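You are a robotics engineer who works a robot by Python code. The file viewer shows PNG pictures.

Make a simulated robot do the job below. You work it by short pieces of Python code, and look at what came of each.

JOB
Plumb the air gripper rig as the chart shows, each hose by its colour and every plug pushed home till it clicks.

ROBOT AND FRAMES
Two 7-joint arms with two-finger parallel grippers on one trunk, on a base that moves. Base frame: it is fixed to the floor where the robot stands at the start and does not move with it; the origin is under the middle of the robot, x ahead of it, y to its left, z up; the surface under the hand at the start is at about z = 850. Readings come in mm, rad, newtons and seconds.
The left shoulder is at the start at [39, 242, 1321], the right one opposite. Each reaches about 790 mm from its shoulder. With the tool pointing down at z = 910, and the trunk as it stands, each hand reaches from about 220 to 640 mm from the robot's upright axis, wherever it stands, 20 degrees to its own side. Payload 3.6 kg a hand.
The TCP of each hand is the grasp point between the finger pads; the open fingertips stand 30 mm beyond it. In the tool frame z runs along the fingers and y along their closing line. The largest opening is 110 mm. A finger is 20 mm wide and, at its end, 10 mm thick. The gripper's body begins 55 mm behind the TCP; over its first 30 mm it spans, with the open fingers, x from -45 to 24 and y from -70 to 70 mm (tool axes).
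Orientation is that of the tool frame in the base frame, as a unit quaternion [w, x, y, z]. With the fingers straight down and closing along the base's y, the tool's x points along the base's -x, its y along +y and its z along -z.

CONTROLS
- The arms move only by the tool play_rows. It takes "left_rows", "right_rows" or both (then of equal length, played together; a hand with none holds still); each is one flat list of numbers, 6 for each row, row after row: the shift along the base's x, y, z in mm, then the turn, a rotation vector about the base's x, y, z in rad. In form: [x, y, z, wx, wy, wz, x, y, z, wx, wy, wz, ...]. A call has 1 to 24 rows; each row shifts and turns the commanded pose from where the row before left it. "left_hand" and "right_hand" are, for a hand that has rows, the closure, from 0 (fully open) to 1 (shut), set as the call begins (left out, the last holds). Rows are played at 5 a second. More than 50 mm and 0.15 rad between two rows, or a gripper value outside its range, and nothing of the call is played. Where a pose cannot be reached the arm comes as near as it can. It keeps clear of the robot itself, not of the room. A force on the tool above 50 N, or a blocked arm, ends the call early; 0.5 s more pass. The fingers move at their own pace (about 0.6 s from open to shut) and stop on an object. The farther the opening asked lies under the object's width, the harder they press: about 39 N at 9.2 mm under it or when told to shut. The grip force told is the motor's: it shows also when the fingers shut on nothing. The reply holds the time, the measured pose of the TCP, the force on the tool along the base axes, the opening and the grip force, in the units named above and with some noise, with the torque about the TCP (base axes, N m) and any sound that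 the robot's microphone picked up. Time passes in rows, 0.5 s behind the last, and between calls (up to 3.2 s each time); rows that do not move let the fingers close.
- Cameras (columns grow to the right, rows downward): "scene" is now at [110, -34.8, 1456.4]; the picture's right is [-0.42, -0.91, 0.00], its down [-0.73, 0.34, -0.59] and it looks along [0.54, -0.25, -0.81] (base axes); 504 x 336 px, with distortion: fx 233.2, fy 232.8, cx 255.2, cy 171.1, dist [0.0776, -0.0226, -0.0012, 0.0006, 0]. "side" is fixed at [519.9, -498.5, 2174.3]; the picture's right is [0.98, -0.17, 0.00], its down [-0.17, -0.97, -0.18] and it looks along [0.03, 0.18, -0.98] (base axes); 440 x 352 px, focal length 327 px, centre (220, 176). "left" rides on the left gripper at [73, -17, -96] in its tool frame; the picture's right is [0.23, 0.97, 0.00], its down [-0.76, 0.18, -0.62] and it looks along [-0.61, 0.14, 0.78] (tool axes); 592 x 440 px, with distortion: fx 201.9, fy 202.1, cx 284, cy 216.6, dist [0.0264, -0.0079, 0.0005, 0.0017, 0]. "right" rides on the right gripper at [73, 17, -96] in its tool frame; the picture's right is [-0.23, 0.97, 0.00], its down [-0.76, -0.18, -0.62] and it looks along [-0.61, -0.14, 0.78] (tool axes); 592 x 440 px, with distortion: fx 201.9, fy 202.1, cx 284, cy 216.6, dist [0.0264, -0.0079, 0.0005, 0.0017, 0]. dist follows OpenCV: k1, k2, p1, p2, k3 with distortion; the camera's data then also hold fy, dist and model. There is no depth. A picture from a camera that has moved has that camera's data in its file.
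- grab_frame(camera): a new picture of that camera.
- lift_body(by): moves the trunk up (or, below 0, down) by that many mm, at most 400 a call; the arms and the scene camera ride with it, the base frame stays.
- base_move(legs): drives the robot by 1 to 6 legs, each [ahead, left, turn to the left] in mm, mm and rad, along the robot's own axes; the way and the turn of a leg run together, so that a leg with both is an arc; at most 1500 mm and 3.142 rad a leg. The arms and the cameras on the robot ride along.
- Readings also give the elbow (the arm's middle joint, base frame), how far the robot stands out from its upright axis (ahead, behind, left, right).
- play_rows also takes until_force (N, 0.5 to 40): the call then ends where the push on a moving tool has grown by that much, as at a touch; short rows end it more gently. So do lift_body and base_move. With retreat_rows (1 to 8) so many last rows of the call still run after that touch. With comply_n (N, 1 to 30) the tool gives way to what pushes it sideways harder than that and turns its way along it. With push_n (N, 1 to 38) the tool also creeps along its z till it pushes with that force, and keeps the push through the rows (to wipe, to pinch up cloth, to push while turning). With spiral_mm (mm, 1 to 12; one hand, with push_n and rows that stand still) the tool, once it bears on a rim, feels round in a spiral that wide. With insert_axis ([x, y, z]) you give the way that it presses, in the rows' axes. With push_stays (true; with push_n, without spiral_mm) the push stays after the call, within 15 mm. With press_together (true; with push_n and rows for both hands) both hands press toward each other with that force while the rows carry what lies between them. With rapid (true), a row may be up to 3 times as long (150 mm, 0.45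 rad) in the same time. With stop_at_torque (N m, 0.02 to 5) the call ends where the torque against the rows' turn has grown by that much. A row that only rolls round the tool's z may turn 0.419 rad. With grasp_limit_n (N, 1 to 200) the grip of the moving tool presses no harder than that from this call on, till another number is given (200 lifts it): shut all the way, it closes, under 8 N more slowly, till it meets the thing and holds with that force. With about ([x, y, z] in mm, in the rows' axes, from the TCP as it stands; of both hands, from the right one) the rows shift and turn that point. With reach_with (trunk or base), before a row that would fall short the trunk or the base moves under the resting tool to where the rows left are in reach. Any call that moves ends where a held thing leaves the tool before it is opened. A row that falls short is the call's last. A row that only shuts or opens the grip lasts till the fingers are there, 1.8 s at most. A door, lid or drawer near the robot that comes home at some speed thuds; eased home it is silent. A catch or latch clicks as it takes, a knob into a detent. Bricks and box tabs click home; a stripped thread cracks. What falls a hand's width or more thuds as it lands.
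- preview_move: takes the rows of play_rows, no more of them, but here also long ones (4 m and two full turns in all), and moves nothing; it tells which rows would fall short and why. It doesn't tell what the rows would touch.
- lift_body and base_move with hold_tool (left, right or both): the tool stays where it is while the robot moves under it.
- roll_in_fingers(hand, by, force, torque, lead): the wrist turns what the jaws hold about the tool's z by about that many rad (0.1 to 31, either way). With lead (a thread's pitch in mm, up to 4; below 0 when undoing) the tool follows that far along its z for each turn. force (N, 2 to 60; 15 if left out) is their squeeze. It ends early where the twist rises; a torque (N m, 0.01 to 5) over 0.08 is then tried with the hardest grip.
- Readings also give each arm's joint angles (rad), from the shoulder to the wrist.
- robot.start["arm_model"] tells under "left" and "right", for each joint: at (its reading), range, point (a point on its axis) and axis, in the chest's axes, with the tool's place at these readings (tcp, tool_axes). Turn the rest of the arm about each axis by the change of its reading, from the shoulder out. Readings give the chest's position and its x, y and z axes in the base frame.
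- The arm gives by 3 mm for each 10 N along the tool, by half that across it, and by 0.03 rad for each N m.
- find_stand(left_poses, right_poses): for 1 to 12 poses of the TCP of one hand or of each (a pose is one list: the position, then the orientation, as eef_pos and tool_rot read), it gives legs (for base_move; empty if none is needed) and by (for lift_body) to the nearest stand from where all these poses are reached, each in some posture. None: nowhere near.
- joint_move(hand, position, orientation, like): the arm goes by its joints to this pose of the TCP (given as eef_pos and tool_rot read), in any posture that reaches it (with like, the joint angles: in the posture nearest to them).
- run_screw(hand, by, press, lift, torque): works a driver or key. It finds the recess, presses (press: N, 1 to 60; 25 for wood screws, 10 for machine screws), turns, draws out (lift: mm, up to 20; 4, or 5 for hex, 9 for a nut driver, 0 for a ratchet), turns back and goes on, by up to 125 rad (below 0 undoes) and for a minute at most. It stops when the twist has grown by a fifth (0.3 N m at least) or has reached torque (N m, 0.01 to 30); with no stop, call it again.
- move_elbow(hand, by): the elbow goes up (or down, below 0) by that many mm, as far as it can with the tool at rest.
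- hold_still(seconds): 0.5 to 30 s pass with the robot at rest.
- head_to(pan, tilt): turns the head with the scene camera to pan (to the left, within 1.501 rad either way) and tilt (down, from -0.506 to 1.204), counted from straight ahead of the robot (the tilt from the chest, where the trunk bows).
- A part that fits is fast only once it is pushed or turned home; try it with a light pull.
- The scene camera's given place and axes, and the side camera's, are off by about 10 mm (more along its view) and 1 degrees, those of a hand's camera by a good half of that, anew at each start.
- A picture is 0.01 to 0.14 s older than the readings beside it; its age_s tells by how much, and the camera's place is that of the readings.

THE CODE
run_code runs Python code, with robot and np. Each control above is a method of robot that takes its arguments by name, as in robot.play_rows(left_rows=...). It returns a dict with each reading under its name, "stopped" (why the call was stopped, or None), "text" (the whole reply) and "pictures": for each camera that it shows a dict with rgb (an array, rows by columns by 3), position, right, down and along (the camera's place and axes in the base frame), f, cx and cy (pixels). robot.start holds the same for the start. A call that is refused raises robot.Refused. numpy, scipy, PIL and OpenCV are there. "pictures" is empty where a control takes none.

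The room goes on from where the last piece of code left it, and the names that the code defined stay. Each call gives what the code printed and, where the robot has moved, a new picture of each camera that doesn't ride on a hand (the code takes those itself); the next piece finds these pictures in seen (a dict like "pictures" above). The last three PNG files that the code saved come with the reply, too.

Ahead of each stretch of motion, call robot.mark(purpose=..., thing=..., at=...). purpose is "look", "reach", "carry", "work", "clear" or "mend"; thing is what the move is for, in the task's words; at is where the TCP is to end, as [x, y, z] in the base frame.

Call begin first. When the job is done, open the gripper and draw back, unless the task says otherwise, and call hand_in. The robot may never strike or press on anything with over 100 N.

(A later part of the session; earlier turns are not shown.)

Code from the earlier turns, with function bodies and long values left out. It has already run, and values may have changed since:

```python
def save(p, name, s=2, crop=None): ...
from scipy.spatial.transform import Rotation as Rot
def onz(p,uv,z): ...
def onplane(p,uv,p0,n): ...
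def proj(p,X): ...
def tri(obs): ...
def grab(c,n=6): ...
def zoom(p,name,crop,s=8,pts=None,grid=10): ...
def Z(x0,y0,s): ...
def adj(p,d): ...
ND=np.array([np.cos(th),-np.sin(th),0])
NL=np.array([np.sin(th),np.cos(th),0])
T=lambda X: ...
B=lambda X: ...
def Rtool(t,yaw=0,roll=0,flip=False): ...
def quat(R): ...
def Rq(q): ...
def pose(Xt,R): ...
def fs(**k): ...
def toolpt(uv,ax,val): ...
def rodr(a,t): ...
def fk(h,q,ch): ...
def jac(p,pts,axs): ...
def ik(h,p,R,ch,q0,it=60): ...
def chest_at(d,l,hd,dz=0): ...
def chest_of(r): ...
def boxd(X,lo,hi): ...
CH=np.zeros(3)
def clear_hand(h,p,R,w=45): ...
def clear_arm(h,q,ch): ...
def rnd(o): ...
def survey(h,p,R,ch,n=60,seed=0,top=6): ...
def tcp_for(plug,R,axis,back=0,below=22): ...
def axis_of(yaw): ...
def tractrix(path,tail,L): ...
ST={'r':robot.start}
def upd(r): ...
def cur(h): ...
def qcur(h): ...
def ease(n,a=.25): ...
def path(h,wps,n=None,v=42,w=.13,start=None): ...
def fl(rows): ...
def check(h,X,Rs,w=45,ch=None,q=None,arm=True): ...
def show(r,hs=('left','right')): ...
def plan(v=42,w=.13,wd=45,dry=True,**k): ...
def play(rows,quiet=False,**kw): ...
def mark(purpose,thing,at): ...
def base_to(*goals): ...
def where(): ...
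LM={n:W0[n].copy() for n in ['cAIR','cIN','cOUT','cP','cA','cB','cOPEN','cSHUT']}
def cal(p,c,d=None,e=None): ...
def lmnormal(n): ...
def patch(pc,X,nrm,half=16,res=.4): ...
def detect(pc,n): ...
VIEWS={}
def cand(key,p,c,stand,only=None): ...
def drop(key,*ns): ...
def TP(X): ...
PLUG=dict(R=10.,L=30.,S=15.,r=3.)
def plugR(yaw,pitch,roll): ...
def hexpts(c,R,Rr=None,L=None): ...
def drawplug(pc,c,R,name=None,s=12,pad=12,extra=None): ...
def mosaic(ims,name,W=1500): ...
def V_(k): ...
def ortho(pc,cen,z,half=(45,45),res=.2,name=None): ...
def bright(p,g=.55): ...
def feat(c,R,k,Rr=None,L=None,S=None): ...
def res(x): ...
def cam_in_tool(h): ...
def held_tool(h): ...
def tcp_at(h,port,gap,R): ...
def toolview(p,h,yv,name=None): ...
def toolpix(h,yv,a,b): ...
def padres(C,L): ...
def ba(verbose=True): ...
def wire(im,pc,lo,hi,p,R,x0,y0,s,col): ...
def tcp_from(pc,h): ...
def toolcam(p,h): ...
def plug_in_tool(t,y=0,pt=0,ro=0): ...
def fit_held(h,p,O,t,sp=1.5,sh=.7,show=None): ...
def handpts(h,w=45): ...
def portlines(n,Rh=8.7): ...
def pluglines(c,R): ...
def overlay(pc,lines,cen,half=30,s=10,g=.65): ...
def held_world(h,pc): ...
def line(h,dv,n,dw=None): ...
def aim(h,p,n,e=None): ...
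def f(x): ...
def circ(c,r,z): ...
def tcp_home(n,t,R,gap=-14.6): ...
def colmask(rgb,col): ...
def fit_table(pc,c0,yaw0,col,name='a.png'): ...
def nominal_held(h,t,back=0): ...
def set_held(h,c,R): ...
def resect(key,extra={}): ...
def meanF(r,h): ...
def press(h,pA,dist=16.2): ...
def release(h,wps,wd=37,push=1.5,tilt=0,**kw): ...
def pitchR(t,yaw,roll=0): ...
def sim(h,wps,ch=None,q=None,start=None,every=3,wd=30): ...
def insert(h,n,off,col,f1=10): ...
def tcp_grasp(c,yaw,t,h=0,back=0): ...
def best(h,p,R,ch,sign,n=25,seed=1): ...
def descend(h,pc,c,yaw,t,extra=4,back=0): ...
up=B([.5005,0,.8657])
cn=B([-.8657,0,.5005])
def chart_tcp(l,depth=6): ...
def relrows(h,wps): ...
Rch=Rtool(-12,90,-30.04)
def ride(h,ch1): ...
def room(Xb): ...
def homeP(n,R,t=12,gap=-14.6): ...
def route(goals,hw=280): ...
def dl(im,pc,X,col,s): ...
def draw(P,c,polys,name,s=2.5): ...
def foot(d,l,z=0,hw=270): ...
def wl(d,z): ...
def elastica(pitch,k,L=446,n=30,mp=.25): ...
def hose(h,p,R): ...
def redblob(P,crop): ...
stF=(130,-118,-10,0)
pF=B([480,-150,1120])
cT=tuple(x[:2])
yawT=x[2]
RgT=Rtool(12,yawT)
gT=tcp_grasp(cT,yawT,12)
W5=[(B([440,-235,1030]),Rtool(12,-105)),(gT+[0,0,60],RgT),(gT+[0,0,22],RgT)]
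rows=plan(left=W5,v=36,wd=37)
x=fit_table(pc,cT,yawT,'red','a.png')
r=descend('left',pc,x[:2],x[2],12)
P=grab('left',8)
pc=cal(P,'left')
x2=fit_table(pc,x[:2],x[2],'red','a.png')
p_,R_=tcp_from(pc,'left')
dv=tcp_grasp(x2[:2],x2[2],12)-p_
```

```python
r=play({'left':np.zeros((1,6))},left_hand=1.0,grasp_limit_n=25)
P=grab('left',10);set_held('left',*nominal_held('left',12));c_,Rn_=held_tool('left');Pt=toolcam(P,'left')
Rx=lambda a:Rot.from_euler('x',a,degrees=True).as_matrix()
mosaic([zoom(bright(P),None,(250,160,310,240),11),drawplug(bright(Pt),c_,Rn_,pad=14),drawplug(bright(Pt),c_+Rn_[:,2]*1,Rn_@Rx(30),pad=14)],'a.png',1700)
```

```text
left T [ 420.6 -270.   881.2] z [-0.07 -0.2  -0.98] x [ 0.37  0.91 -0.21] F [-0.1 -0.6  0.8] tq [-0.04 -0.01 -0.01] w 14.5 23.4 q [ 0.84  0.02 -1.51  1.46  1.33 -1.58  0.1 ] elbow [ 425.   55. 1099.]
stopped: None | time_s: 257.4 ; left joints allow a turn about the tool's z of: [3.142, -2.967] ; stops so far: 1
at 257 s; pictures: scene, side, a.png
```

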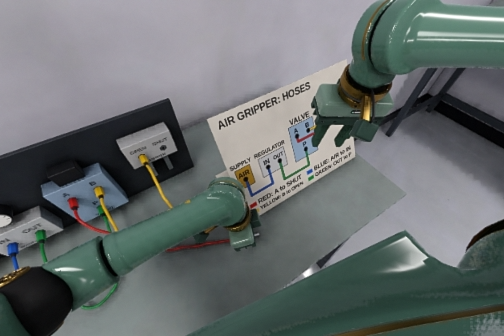

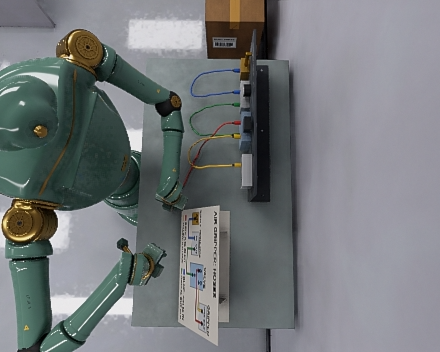

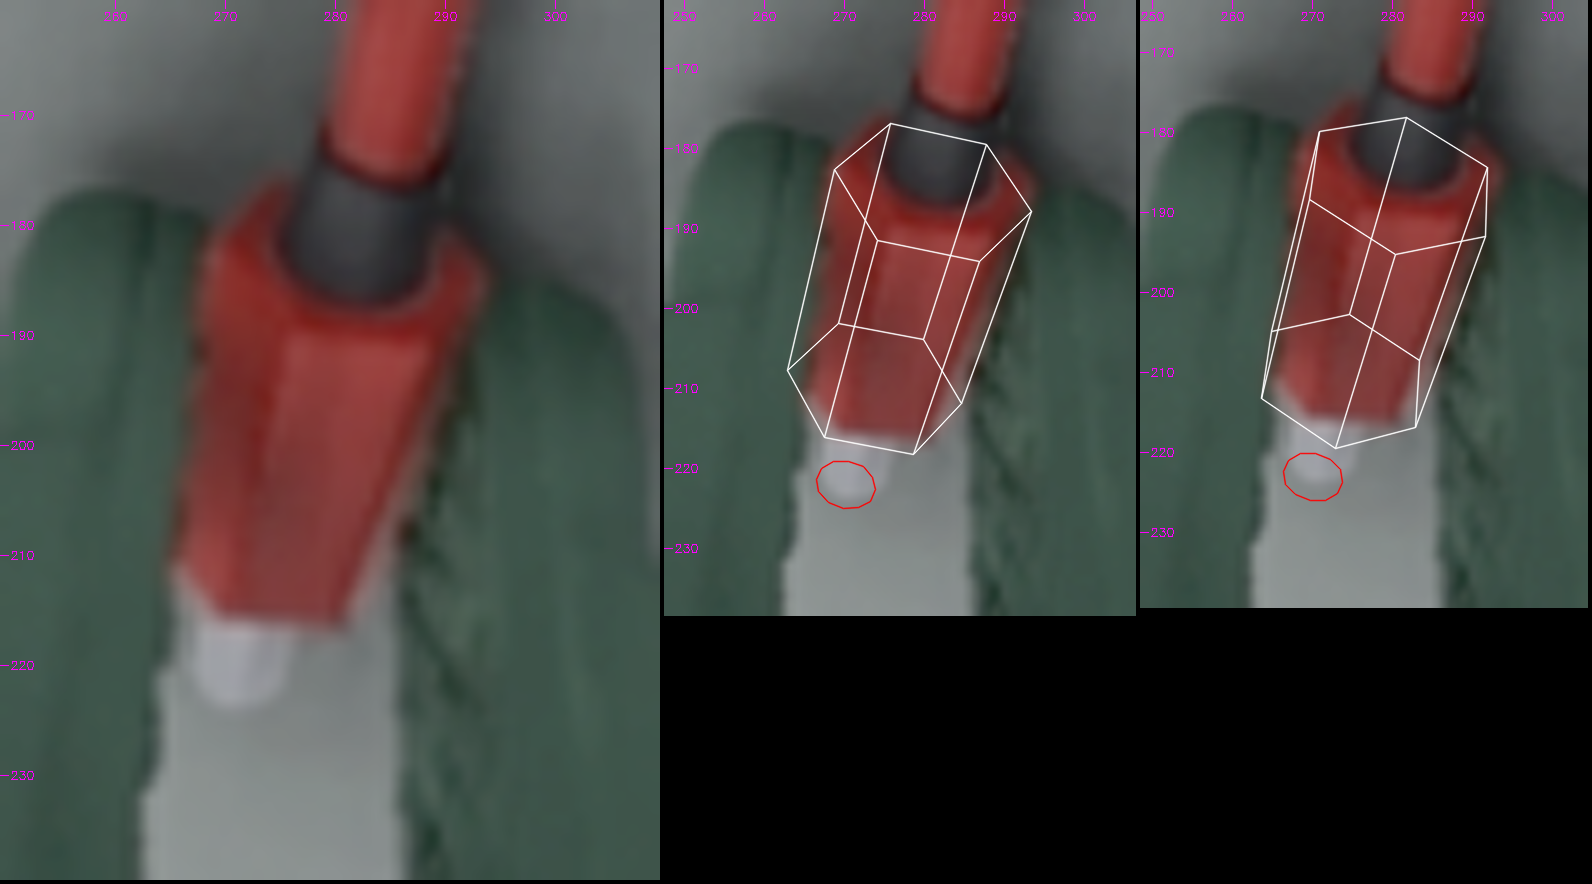

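```python
RS=Rtool(12,0,10);pS=tcp_at('left','SHUT',7,RS)
W6=[(B([428,-252,915]),Rtool(12,-110)),(B([480,-222,975]),Rtool(12,-78)),(B([560,-203,1025]),Rtool(12,-28,6)),(pS-ND*24,Rtool(12,-3,10)),(pS,RS)]
sim('left',W6,every=4,wd=15)
rows=plan(left=W6,v=30,wd=15);print(len(rows['left']))
pv=robot.preview_move(left_rows=fl(rows['left'][:24]))['text']
if 'every row' in pv and len(rows['left'])<=24:
    mark('carry','other red plug to SHUT',pS)
    r=play(rows)
    P=grab('left',10);pr,c,Rp,tip=aim('left',P,'SHUT');cc=LM['OPEN']-ND*(PLUG['L']/2)
    mosaic([overlay(pr,[(portlines('SHUT',9),(0,255,255)),(pluglines(c,Rp),(255,255,255))],tip-ND*16,36,10),overlay(pr,[(portlines('OPEN',9),(0,255,255)),(pluglines(cc,plugR(0,0,0)),(255,255,255))],cc,36,10)],'a.png');save(bright(P),'b.png',2.5)
    zoom(bright(P),'c.png',(255,205,290,240),24,grid=5)
```

```text
[[ 420.62 -270.03  881.2     0.84    0.02   -1.51    1.45    1.32   -1.57    0.1     1.     36.78    1.65]
 [ 436.97 -243.98  931.45    0.92    0.13   -1.46    1.66    1.42   -1.7     0.35    1.     57.76   43.22]
 [ 487.96 -219.92  981.42    1.01    0.21   -1.39    1.75    1.48   -1.81    0.91    1.     75.57   60.4 ]
 [ 534.94 -209.01 1014.46    1.08    0.24   -1.32    1.72    1.54   -1.85    1.39    1.     83.04   59.08]
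 [ 592.85 -192.01 1035.11    1.13    0.27   -1.26    1.62    1.53   -1.85    1.8     1.     88.98   52.8 ]
 [ 642.97 -185.33 1037.26    1.15    0.24   -1.22    1.45    1.5    -1.81    1.84    1.     86.17   23.94]]
fails 0 min arm 36.77738601156091 min hand 1.6487198823009521
left rows 21 hand {'table': 2, 'panel': 43, 'blocks': 24, 'chart': 23} arm {'self': 37} ikfail 0 q [ 1.15  0.24 -1.22  1.45  1.5  -1.81  1.84]
every row is in reach
21
left T [ 643.5 -186.5 1038.7] z [ 0.21 -0.17 -0.96] x [-0.98 -0.04 -0.21] F [-0.2  0.7  0.3] tq [ 0.01 -0.01 -0.02] w 14.5 23.1 q [ 1.17  0.24 -1.23  1.45  1.51 -1.8   1.85] elbow [ 492.  114. 1195.]
stopped: None | time_s: 262.1 ; left joints allow a turn about the tool's z of: [4.712, -1.222] ; stops so far: 1
port - tip [ 5.77 -0.3  -2.53] axis [57.3   0.06  0.14]
at 262 s; pictures: scene, side, a.png, b.png, c.png
```

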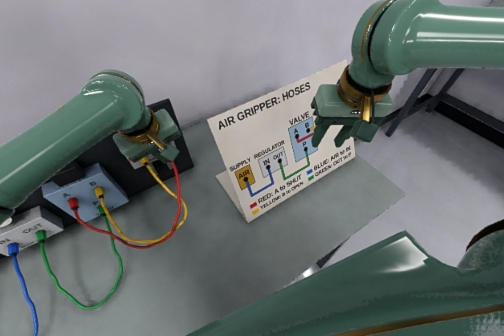

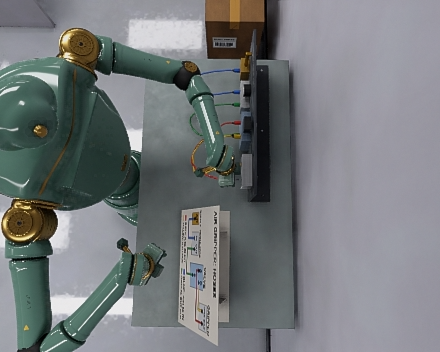

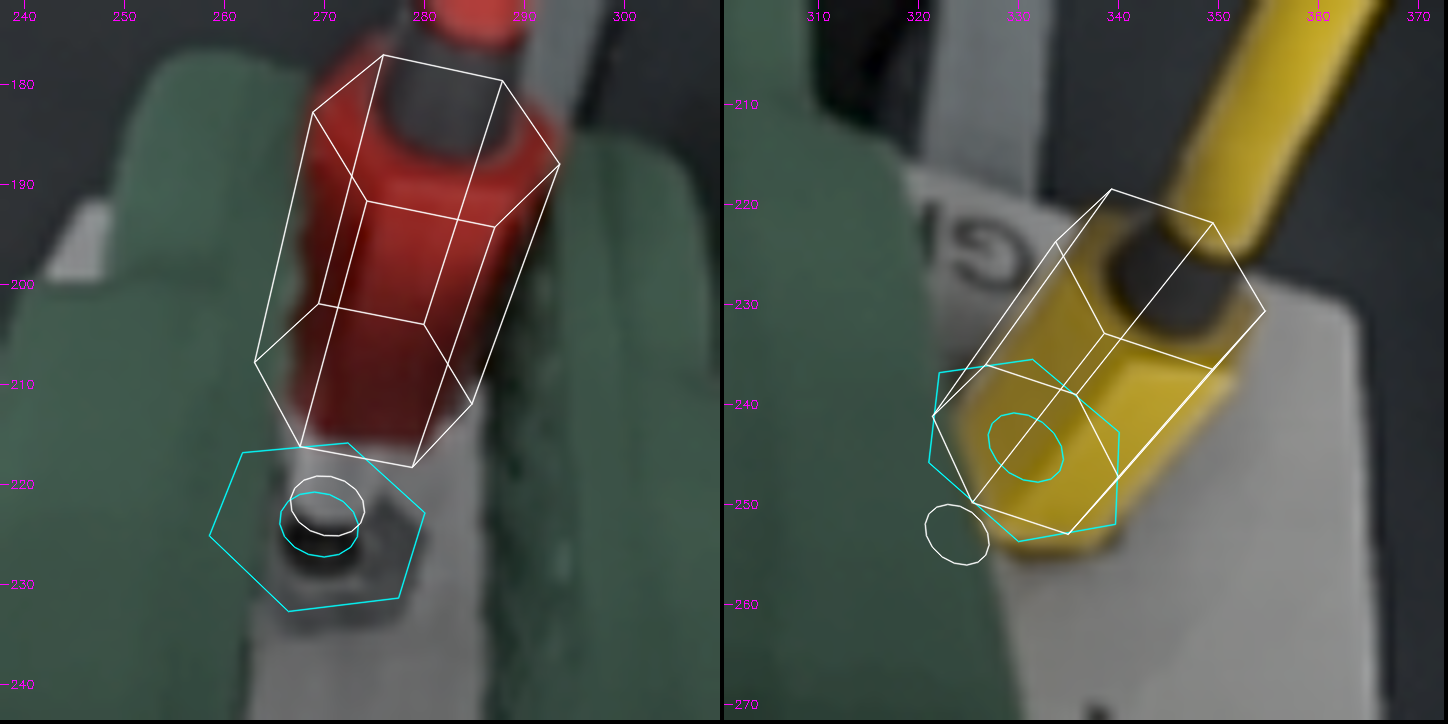

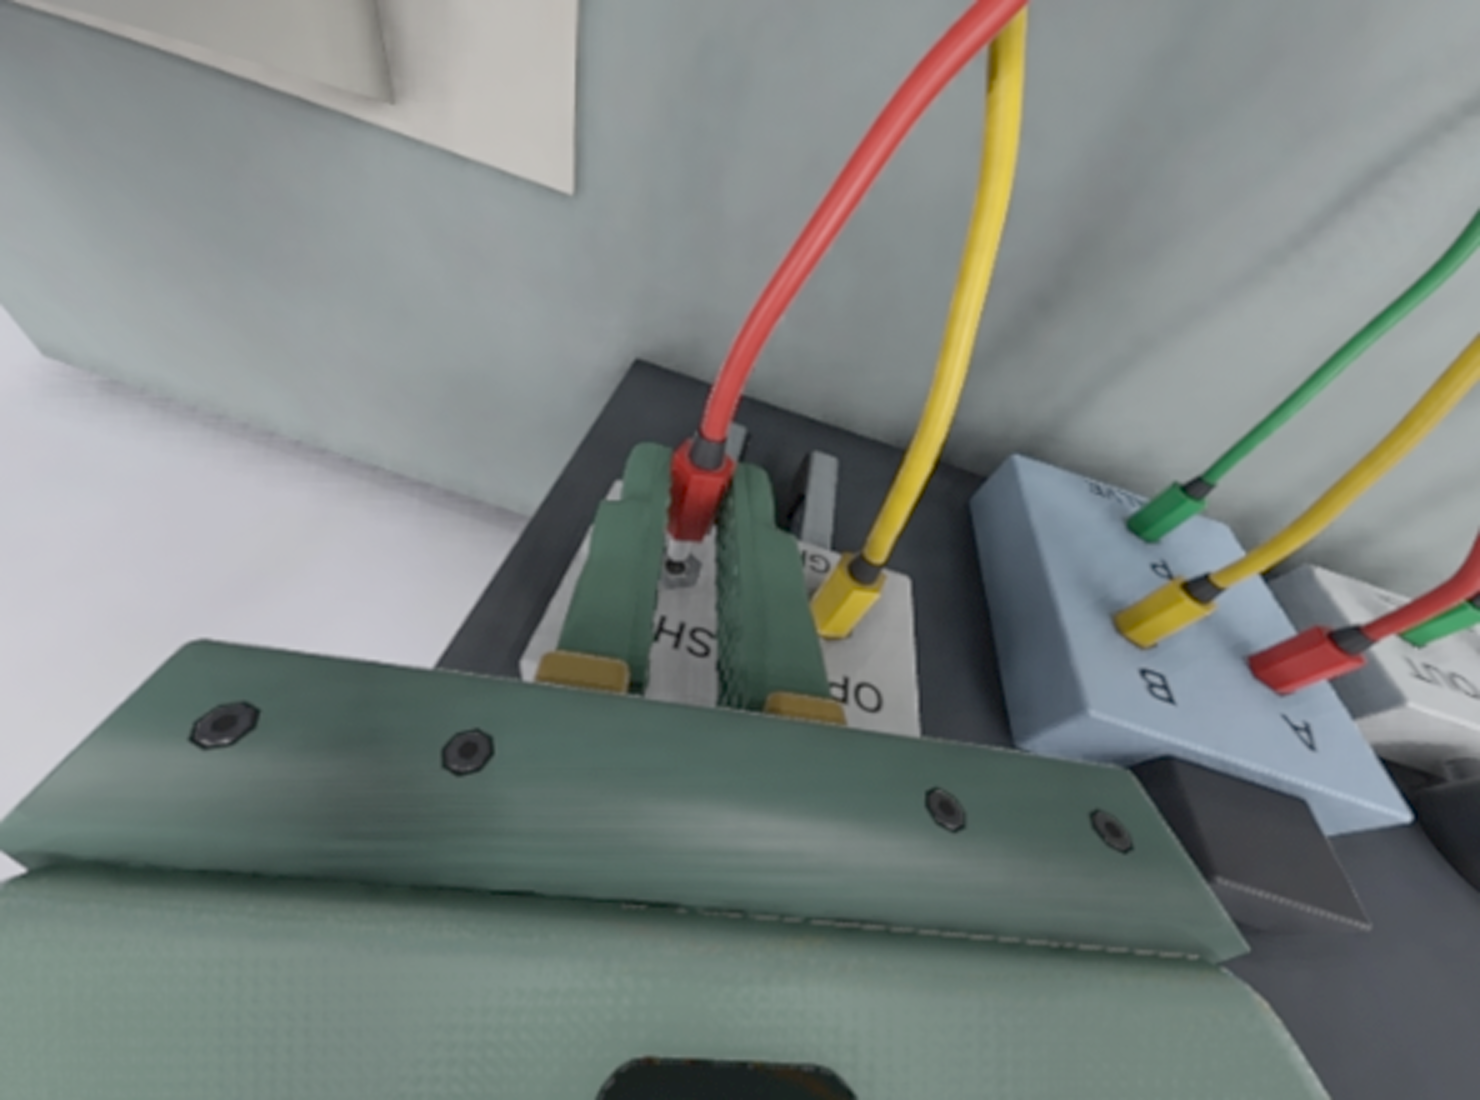

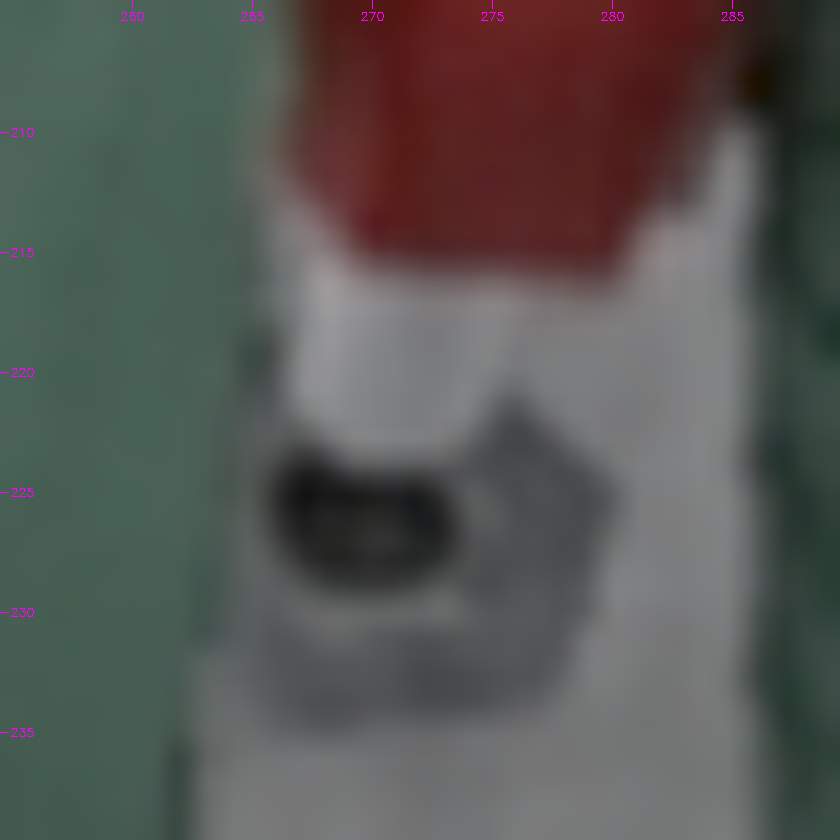

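```python
VIEWS['redS']=dict(p=P,c='left',stand='F',obs={},e=np.zeros(6))
e=resect('redS',{'SHUT':np.array([269.6,226.0]),'OPEN':proj(pr,LM['OPEN'])+[.7,2.1]});pr2,c,Rp,tip=aim('left',P,'SHUT',e)
ims=[]
for n in ['OPEN','B','P','A']:
    cc=LM[n]-ND*(PLUG['L']/2);ims.append(overlay(pr2,[(portlines(n,9),(0,255,255)),(pluglines(cc,plugR(0,0,0)),(255,255,255))],cc,28,10))
mosaic(ims,'a.png',1200)
print(T(cur('left')[0]),T(tcp_from(pr,'left')[0]),T(tcp_from(pr2,'left')[0]),T(pS))
```

```text
e [-0.34 -0.62 -1.3 ] [-0.01  0.07 -0.03] res px 0.15750449178506187
port - tip [ 6.23  0.43 -1.09] axis [57.3   0.03  0.08]
[ 643.5  -186.53 1038.7 ] [ 644.13 -185.01 1039.71] [ 643.71 -185.72 1038.3 ] [ 642.97 -185.33 1037.26]
at 262 s; pictures: a.png
```

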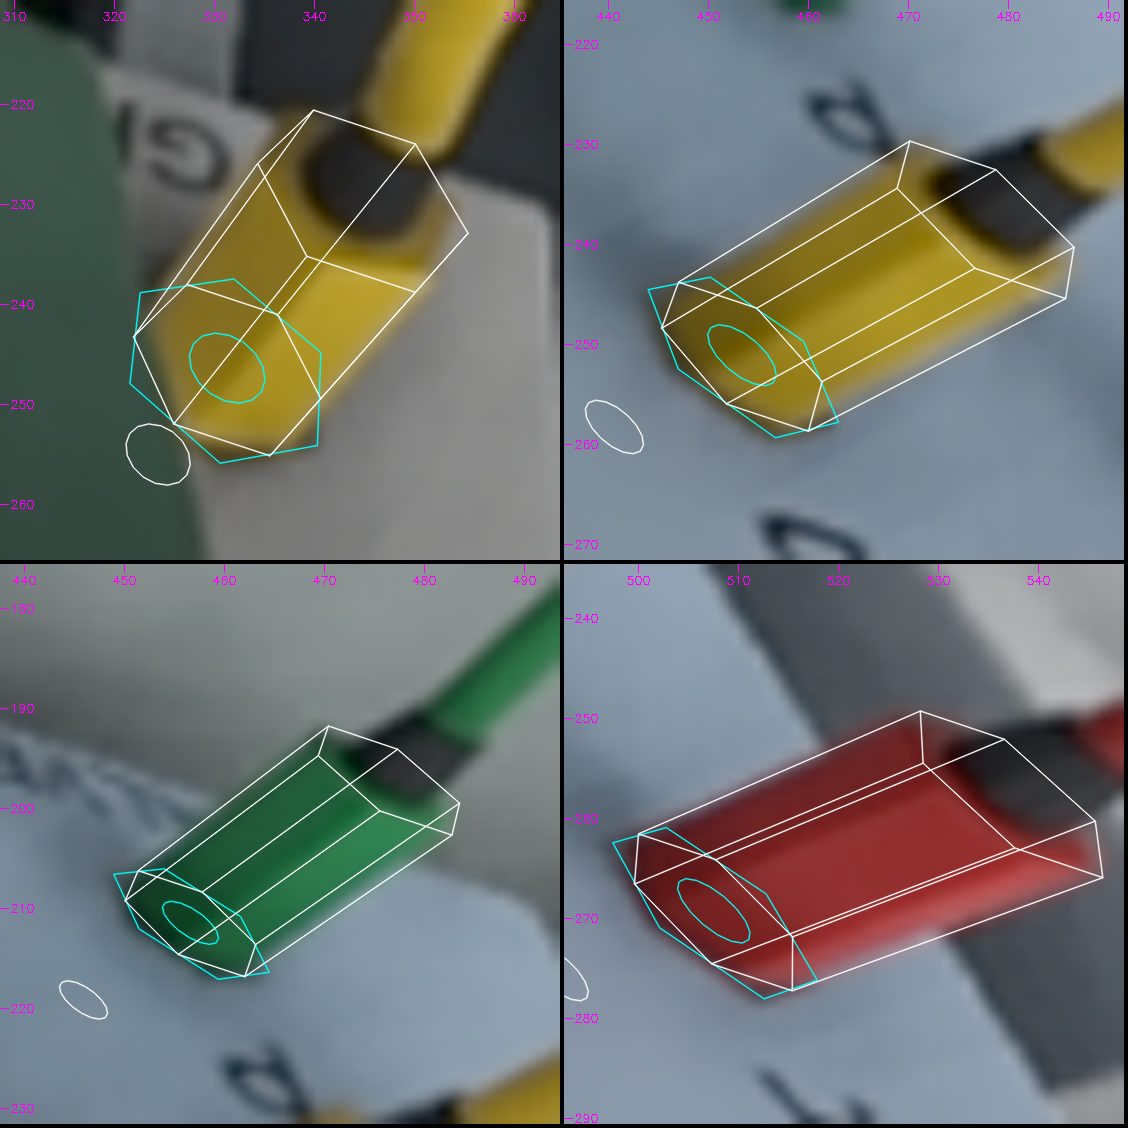

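```python
def press(h,pA,dist=16.2):
    rows=np.zeros((9,6));rows[:,:3]=ND*dist/9
    r=play({h:rows},until_force=24);print('went',T(cur(h)[0]-pA))
    if 'snap' not in r['text'] and 'click' not in r['text']: return False
    F=-T(ST['r'][h+'_ft_force'])[0];pH=cur(h)[0];back=(F+5)/2.05
    rows=np.zeros((7,6));rows[:4,:3]=-ND*back*np.array([[.3],[.33],[.23],[.14]])
    r=play({h:rows});print('pull',meanF(r,h),'moved',T(cur(h)[0]-pH));return True
off=T(LM['SHUT']-tip)+[0,.2,.7];print(off)
ok=insert('left','SHUT',off,'red');print(ok)
P=grab('left',6);save(bright(P),'a.png',5,(170,130,400,290))
```

```text
[ 6.23  0.63 -0.39]
left T [ 655.  -185.2 1035.8] z [ 0.2  -0.17 -0.96] x [-0.98 -0.04 -0.2 ] F [-3.9  0.  -0.3] tq [0.03 0.1  0.  ] w 14.5 24.3 q [ 1.17  0.23 -1.22  1.39  1.5  -1.77  1.79] elbow [ 494.  109. 1195.]
stopped: None | time_s: 264.0 ; left joints allow a turn about the tool's z of: [4.712, -1.222] ; stops so far: 1
went [11.47  1.3  -2.9 ]
left T [ 666.3 -186.1 1037.9] z [ 0.19 -0.17 -0.97] x [-0.98 -0.03 -0.19] F [-16.4   0.3  -2.7] tq [ 0.08  0.37 -0.06] w 14.5 23.5 q [ 1.18  0.2  -1.21  1.31  1.51 -1.76  1.73] elbow [ 496.  104. 1197.]
stopped: None | time_s: 266.1 ; left joints allow a turn about the tool's z of: [4.712, -1.222] ; heard: snap ; stops so far: 1
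went [22.77  0.42 -0.8 ]
left T [ 664.5 -185.6 1036. ] z [ 0.21 -0.17 -0.96] x [-0.98 -0.04 -0.21] F [ 9.2 -4.1  0.3] tq [-0.11 -0.16 -0.11] w 14.5 23.5 q [ 1.17  0.22 -1.21  1.36  1.49 -1.76  1.76] elbow [ 493.  107. 1198.]
stopped: None | time_s: 267.6 ; left joints allow a turn about the tool's z of: [4.712, -1.222] ; stops so far: 1
pull [ 8.22 -5.14  0.75] moved [-1.73  0.47 -1.9 ]
True
at 268 s; pictures: scene, side, a.png
```

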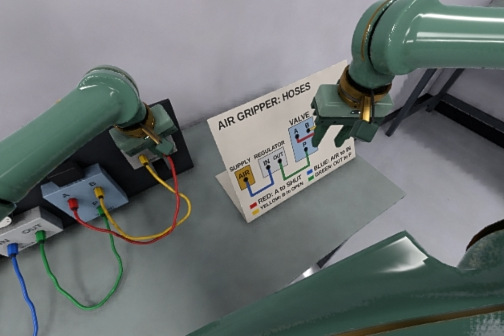

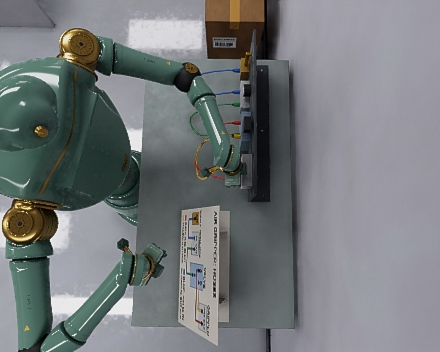

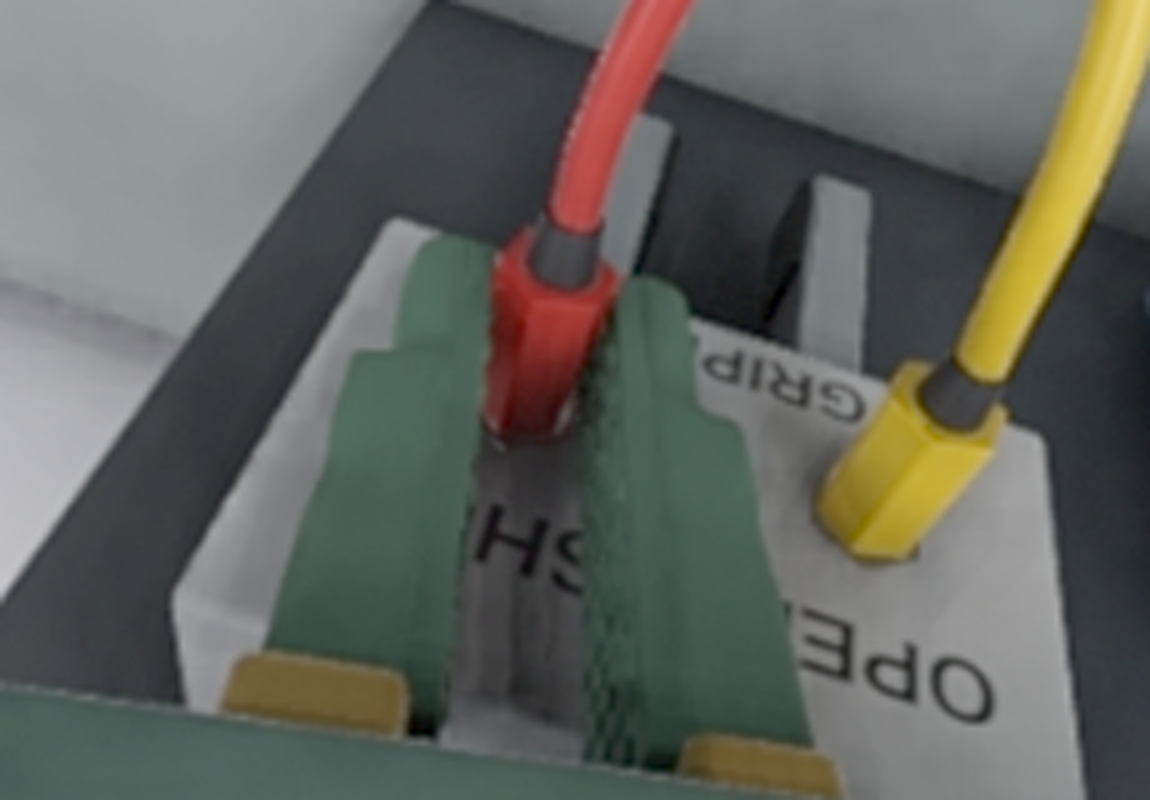

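```python
Ps=grab('side',8);Pn=grab('scene',8)
def chartpoly(sh): return np.array([[455,-115,854],[604.5,-115,1112],[604.5,-537,1112],[455,-537,854],[455,-115,854]])+sh
draw(Ps,'side',[(chartpoly(CH),(255,0,255))],'a.png',3);draw(Pn,'scene',[(chartpoly(CH),(255,0,255))],'b.png',3)
gC=chart_tcp(-520);print(T(gC))
WR=[(B([480,-480,1200]),Rtool(0,15,-5)),(B([570,-505,1215]),Rtool(-8,65,-12)),(gC+up*62+cn*2,Rtool(-12,90,-17)),(gC+up*40,Rtool(-12,90,-23))]
qC=sim('right',WR+[(gC+up*18,Rtool(-12,90,-27)),(gC,Rch),(gC+[0,0,8],Rch),(gC+B([-20,150,8]),Rch)],every=2,wd=46)
```

```text
[ 602.8  -520.   1106.06]
[[ 415.61 -468.86 1128.7     1.56    1.33   -1.53    2.37    1.97   -1.75    1.92    1.    191.71  137.86]
 [ 418.03 -469.13 1132.79    1.57    1.33   -1.52    2.35    1.99   -1.76    1.89    1.    194.75  138.53]
 [ 426.7  -470.22 1146.87    1.6     1.3    -1.5     2.3     2.09   -1.8     1.76    1.    200.93  140.74]
 [ 443.7  -472.88 1170.82    1.65    1.24   -1.47    2.19    2.25   -1.9     1.54    1.    196.85  143.64]
 [ 465.97 -477.08 1192.75    1.69    1.15   -1.45    2.03    2.4    -2.03    1.29    1.    190.23  135.73]
 [ 489.79 -482.26 1203.      1.7     1.06   -1.44    1.87    2.52   -2.16    1.05    1.    182.12  115.81]
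 [ 514.78 -489.12 1209.31    1.7     0.95   -1.44    1.69    2.61   -2.32    0.82    1.    172.49   96.08]
 [ 541.68 -497.11 1213.54    1.71    0.83   -1.45    1.49    2.7    -2.48    0.6     1.    161.2    79.63]
 [ 571.41 -505.36 1214.94    1.71    0.7    -1.46    1.28    2.76   -2.66    0.37    1.    147.57   68.42]
 [ 615.81 -516.16 1189.69    1.61    0.5    -1.34    0.95    2.63   -2.83    0.08    1.    125.66   49.7 ]
 [ 624.95 -520.   1144.64    1.53    0.37   -1.32    0.73    2.45   -2.83   -0.23    1.    109.83   20.51]
 [ 601.84 -512.84 1114.06    1.53    0.37   -1.53    0.72    2.64   -2.83   -0.21    1.    108.5    13.44]
 [ 593.4  -449.55 1114.06    1.57    0.35   -1.64    0.91    2.77   -2.75   -0.05    1.    106.34    6.15]
 [ 585.47 -390.08 1114.06    1.59    0.28   -1.68    1.      2.82   -2.68    0.06    1.     98.03   -0.69]
 [ 582.8  -370.   1114.06    1.59    0.25   -1.69    1.01    2.83   -2.66    0.09    1.     94.25   -3.  ]]
fails 0 min arm 94.24552265311024 min hand -2.9985201120523897
at 268 s; pictures: a.png, b.png
```

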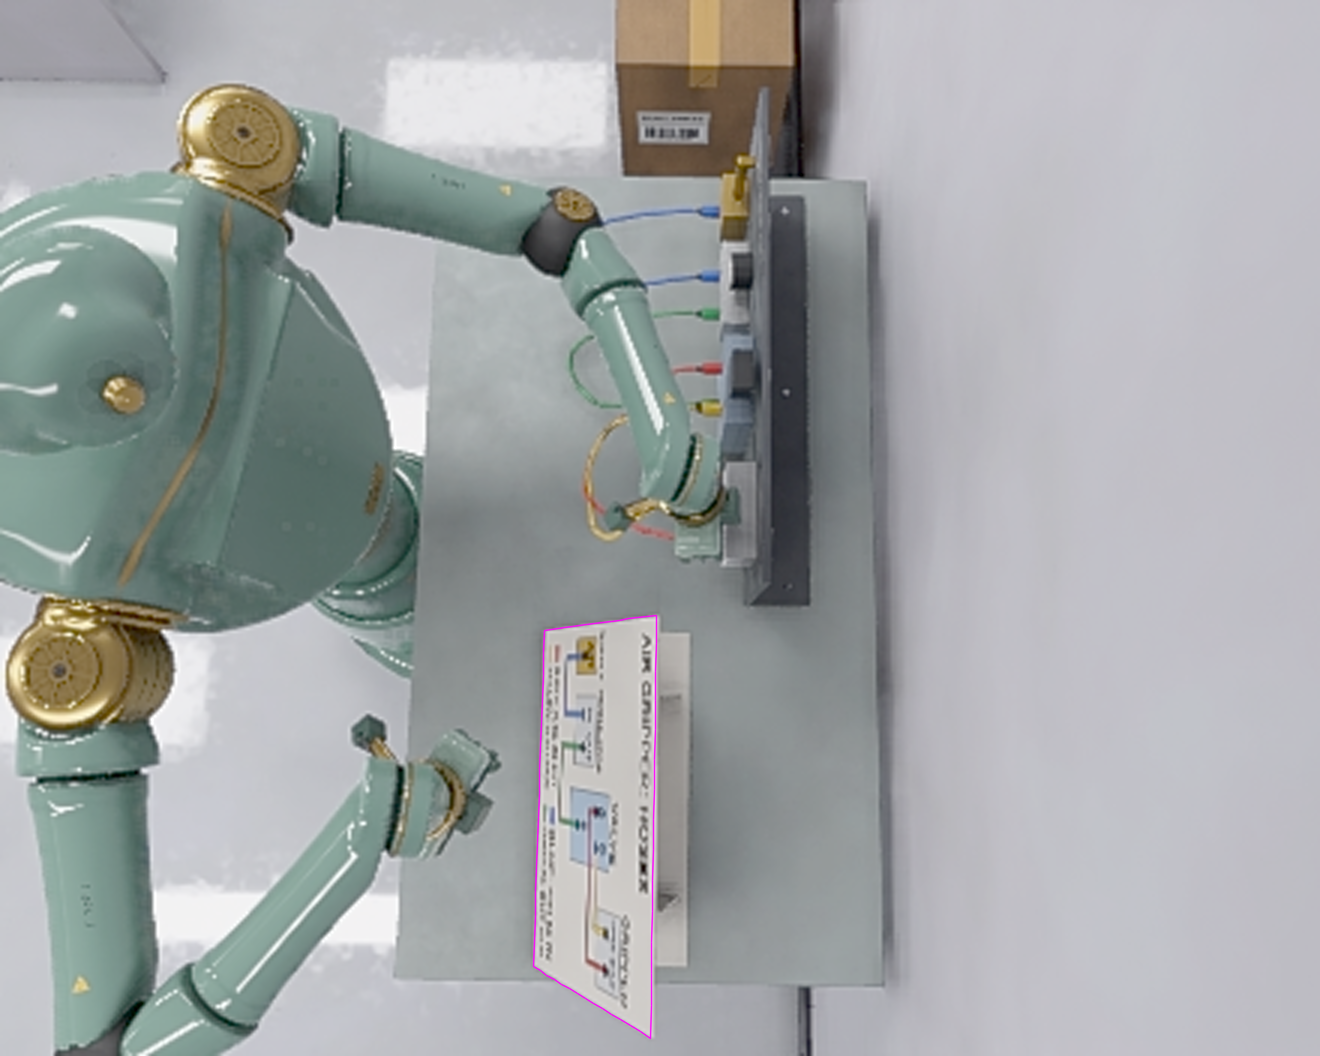

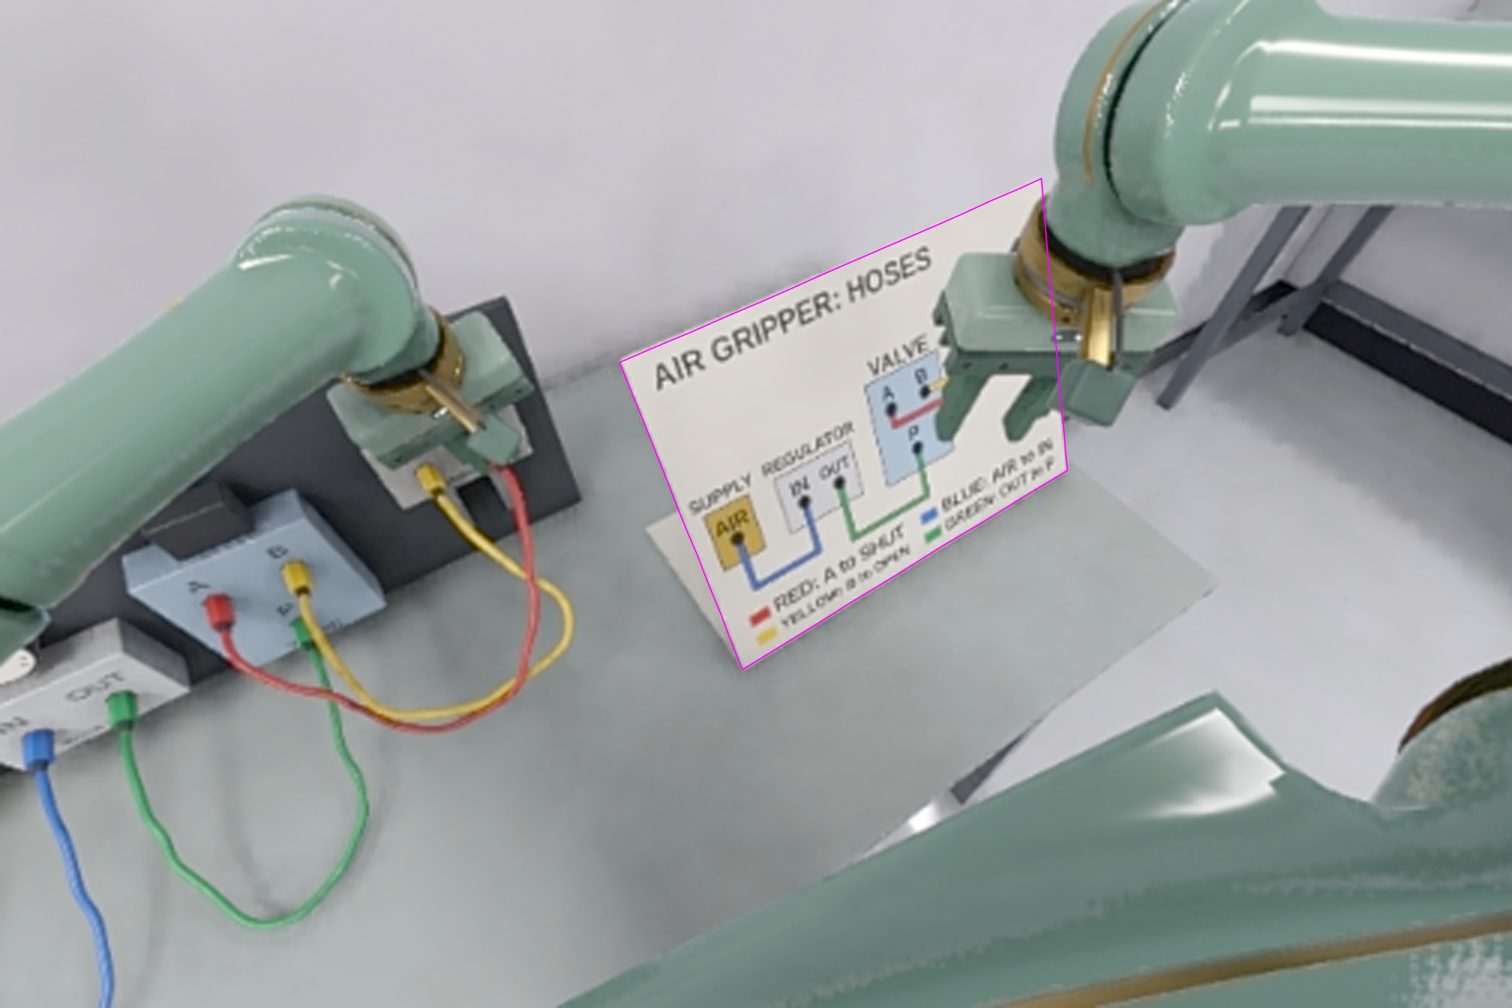

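```python
ch0=chest_of(ST['r'])
def Rchart(t,roll=-30.04): return Rtool(t,90,roll)
for dz in (0,60):
    ch=(ch0[0]+[0,0,dz],ch0[1])
    for t in (-30,-20,-12,0,12,25):
        print(dz,t,[best('right',p,R,ch,-1,n=14) for p,R in [(gC+up*40,Rchart(t,-25)),(gC,Rchart(t)),(gC+B([-20,148,8]),Rchart(t))]])
```

```text
0 -30 [(np.float64(0.41), array([ 1.74,  0.31, -2.03,  0.85,  2.45, -2.4 , -0.5 ])), (np.float64(0.37), array([ 1.7 ,  0.31, -2.09,  0.88,  2.49, -2.38, -0.5 ])), (np.float64(0.07), array([ 1.78,  0.08, -2.17,  1.04,  2.79, -2.4 , -0.16]))]
0 -20 [(np.float64(0.29), array([ 1.75,  0.31, -2.03,  0.74,  2.57, -2.36, -0.59])), (np.float64(0.25), array([ 1.7 ,  0.32, -2.1 ,  0.77,  2.62, -2.35, -0.59])), (np.float64(0.03), array([ 1.79,  0.15, -2.13,  1.03,  2.83, -2.32, -0.23]))]
0 -12 [(np.float64(0.17), array([ 1.74,  0.31, -2.04,  0.64,  2.69, -2.36, -0.65])), (np.float64(0.13), array([ 1.69,  0.32, -2.1 ,  0.68,  2.73, -2.35, -0.64])), (np.float64(0.03), array([ 1.59,  0.26, -1.69,  1.01,  2.83, -2.67,  0.09]))]
0 0 [(np.float64(0.18), array([ 1.59,  0.3 , -1.5 ,  0.42,  2.61, -2.68, -0.49])), (np.float64(0.12), array([ 1.52,  0.33, -1.5 ,  0.49,  2.66, -2.74, -0.41])), (np.float64(0.03), array([ 1.53,  0.33, -1.54,  1.01,  2.83, -2.61,  0.06]))]
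0 12 [(-1, None), (-1, None), (np.float64(0.03), array([ 1.44,  0.39, -1.36,  1.  ,  2.83, -2.57,  0.04]))]
0 25 [(-1, None), (-1, None), (np.float64(0.04), array([ 1.91,  0.28, -2.53,  1.  , -2.82, -1.83, -0.84]))]
60 -30 [(np.float64(0.46), array([ 1.65,  0.26, -2.1 ,  0.77,  2.35, -2.2 , -0.62])), (np.float64(0.46), array([ 1.49,  0.29, -1.84,  0.76,  2.23, -2.4 , -0.52])), (np.float64(0.2), array([ 1.67,  0.04, -2.21,  0.95,  2.66, -2.25, -0.27]))]
60 -20 [(np.float64(0.37), array([ 1.65,  0.27, -2.11,  0.67,  2.49, -2.17, -0.72])), (np.float64(0.35), array([ 1.42,  0.3 , -1.57,  0.65,  2.22, -2.51, -0.51])), (np.float64(0.21), array([ 1.46,  0.19, -1.66,  0.95,  2.59, -2.65,  0.04]))]
60 -12 [(np.float64(0.42), array([ 1.5 ,  0.3 , -1.55,  0.56,  2.29, -2.45, -0.6 ])), (np.float64(0.33), array([ 1.4 ,  0.29, -1.45,  0.54,  2.23, -2.53, -0.56])), (np.float64(0.27), array([ 1.46,  0.23, -1.63,  0.94,  2.59, -2.54, -0.06]))]
60 0 [(np.float64(0.2), array([ 1.4 ,  0.06,  0.28,  0.24,  0.7 , -2.64, -0.81])), (-1, None), (np.float64(0.25), array([ 1.42,  0.3 , -1.53,  0.93,  2.61, -2.45, -0.13]))]
60 12 [(-1, None), (-1, None), (np.float64(0.19), array([ 1.42,  0.36, -1.54,  0.93,  2.67, -2.29, -0.26]))]
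60 25 [(-1, None), (-1, None), (np.float64(0.08), array([ 1.41,  0.43, -1.57,  0.92,  2.78, -2.13, -0.41]))]
at 268 s; pictures: none, as the robot has not moved
```

```python
tC=-26;Rch2=Rchart(tC)
WR=[(B([480,-478,1200]),Rtool(-4,15,-5)),(B([570,-500,1212]),Rtool(-18,65,-14)),(gC+up*66+cn*2,Rchart(tC,-22)),(gC+up*42,Rchart(tC,-26))]
sim('right',WR+[(gC+up*18,Rchart(tC,-29)),(gC,Rch2),(gC+[0,0,8],Rch2),(gC+B([-20,150,8]),Rch2)],every=3,wd=46)
rr=plan(right=WR,wd=46)['right'];pk=B([470,70,1130])
p,R=cur('left');upv=-R[:,2];upv=upv-ND*(upv@ND);upv/=np.linalg.norm(upv)
WL=[(p+upv*22-ND*5,R),(p+upv*55-ND*42,R),(B([545,-90,1130]),Rtool(10,-5,10)),(pk,Rtool(8,-10,5))]
rl,X,Rs=path('left',WL,n=len(rr)-2);check('left',X,Rs,37)
pre=np.zeros((2,6));pre[0,:3]=ND*3-NL*1;rl=np.vstack([pre,rl]);print(len(rl),len(rr),np.linalg.norm(rl[:,:3],axis=1).max())
pv=robot.preview_move(left_rows=fl(rl),right_rows=fl(rr))['text'];print(pv)
if 'every row' in pv and len(rr)<=24:
    mark('clear','red plug in SHUT',pk)
    r=play({'left':rl,'right':rr},left_hand=0.66,right_hand=0.58)
    P=grab('right',8);draw(P,'right',[(chartpoly(CH),(255,0,255))],'a.png');Ps=grab('side',10);Pn=grab('scene',10);PS3,PN3=cal(Ps,'side'),cal(Pn,'scene')
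    zoom(bright(Ps),'b.png',(170,105,270,225),9);zoom(bright(Pn),'c.png',(50,120,230,260),7)
```

```text
[[ 415.61 -468.86 1128.7     1.56    1.33   -1.53    2.37    1.97   -1.75    1.92    1.    191.71  137.86]
 [ 421.01 -469.33 1137.74    1.59    1.32   -1.52    2.33    2.04   -1.78    1.84    1.    199.17  139.37]
 [ 441.92 -471.8  1168.91    1.66    1.23   -1.48    2.18    2.27   -1.92    1.58    1.    196.04  144.  ]
 [ 474.39 -476.99 1198.03    1.71    1.08   -1.47    1.93    2.52   -2.15    1.25    1.    184.22  130.63]
 [ 509.55 -484.21 1206.61    1.74    0.9    -1.51    1.67    2.7    -2.4     0.96    1.    168.23  100.56]
 [ 547.86 -493.97 1211.31    1.78    0.72   -1.59    1.39    2.83   -2.65    0.65    1.    149.     75.18]
 [ 598.3  -508.52 1204.29    1.77    0.49   -1.67    1.03    2.8    -2.82    0.22    1.    122.99   55.97]
 [ 622.92 -520.   1140.72    1.57    0.32   -1.57    0.76    2.45   -2.83   -0.23    1.    103.31   21.88]
 [ 597.76 -482.21 1114.06    1.59    0.34   -1.74    0.93    2.64   -2.79   -0.08    1.    105.01    9.9 ]
 [ 585.37 -389.32 1114.06    1.65    0.2    -1.86    1.03    2.8    -2.7     0.08    1.     87.33   -0.78]
 [ 582.8  -370.   1114.06    1.66    0.16   -1.88    1.03    2.82   -2.69    0.1     1.     82.43   -3.01]]
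fails 0 min arm 82.42749650636355 min hand -3.0085309932122755
right rows 23 hand {'chart': 22} arm {} ikfail 0 q [ 1.58  0.32 -1.56  0.76  2.44 -2.83 -0.23]
every row is in reach
left rows 21 hand {'panel': 21, 'blocks': 2, 'chart': 62} arm {} ikfail 4 q [ 0.85  1.08 -0.73  2.48  2.18 -2.25  2.03]
23 23 25.46085967557186
every row is in reach
left T [ 470.8   70.2 1131.9] z [ 0.11 -0.11 -0.99] x [-0.98  0.16 -0.13] F [-0.1 -0.9  0.2] tq [ 0.02  0.01 -0.03] w 37.5 0.1 q [ 1.21  1.2  -1.12  2.51  2.06 -1.95  1.9 ] elbow [ 384.  371. 1277.]
right T [ 621.4 -518.6 1141.6] z [-0.39 -0.44 -0.81] x [ 0.2  -0.9   0.39] F [ 0.2 -0.1 -0.2] tq [0. 0. 0.] w 46.6 0.0 q [ 1.68  0.31 -1.84  0.77  2.47 -2.56 -0.43] elbow [ 412. -483. 1330.]
stopped: None | time_s: 272.8 ; left joints allow a turn about the tool's z of: [0.0, 0.0] ; right joints allow a turn about the tool's z of: [3.665, -2.793] ; stops so far: 1
at 273 s; pictures: scene, side, a.png, b.png, c.png
```

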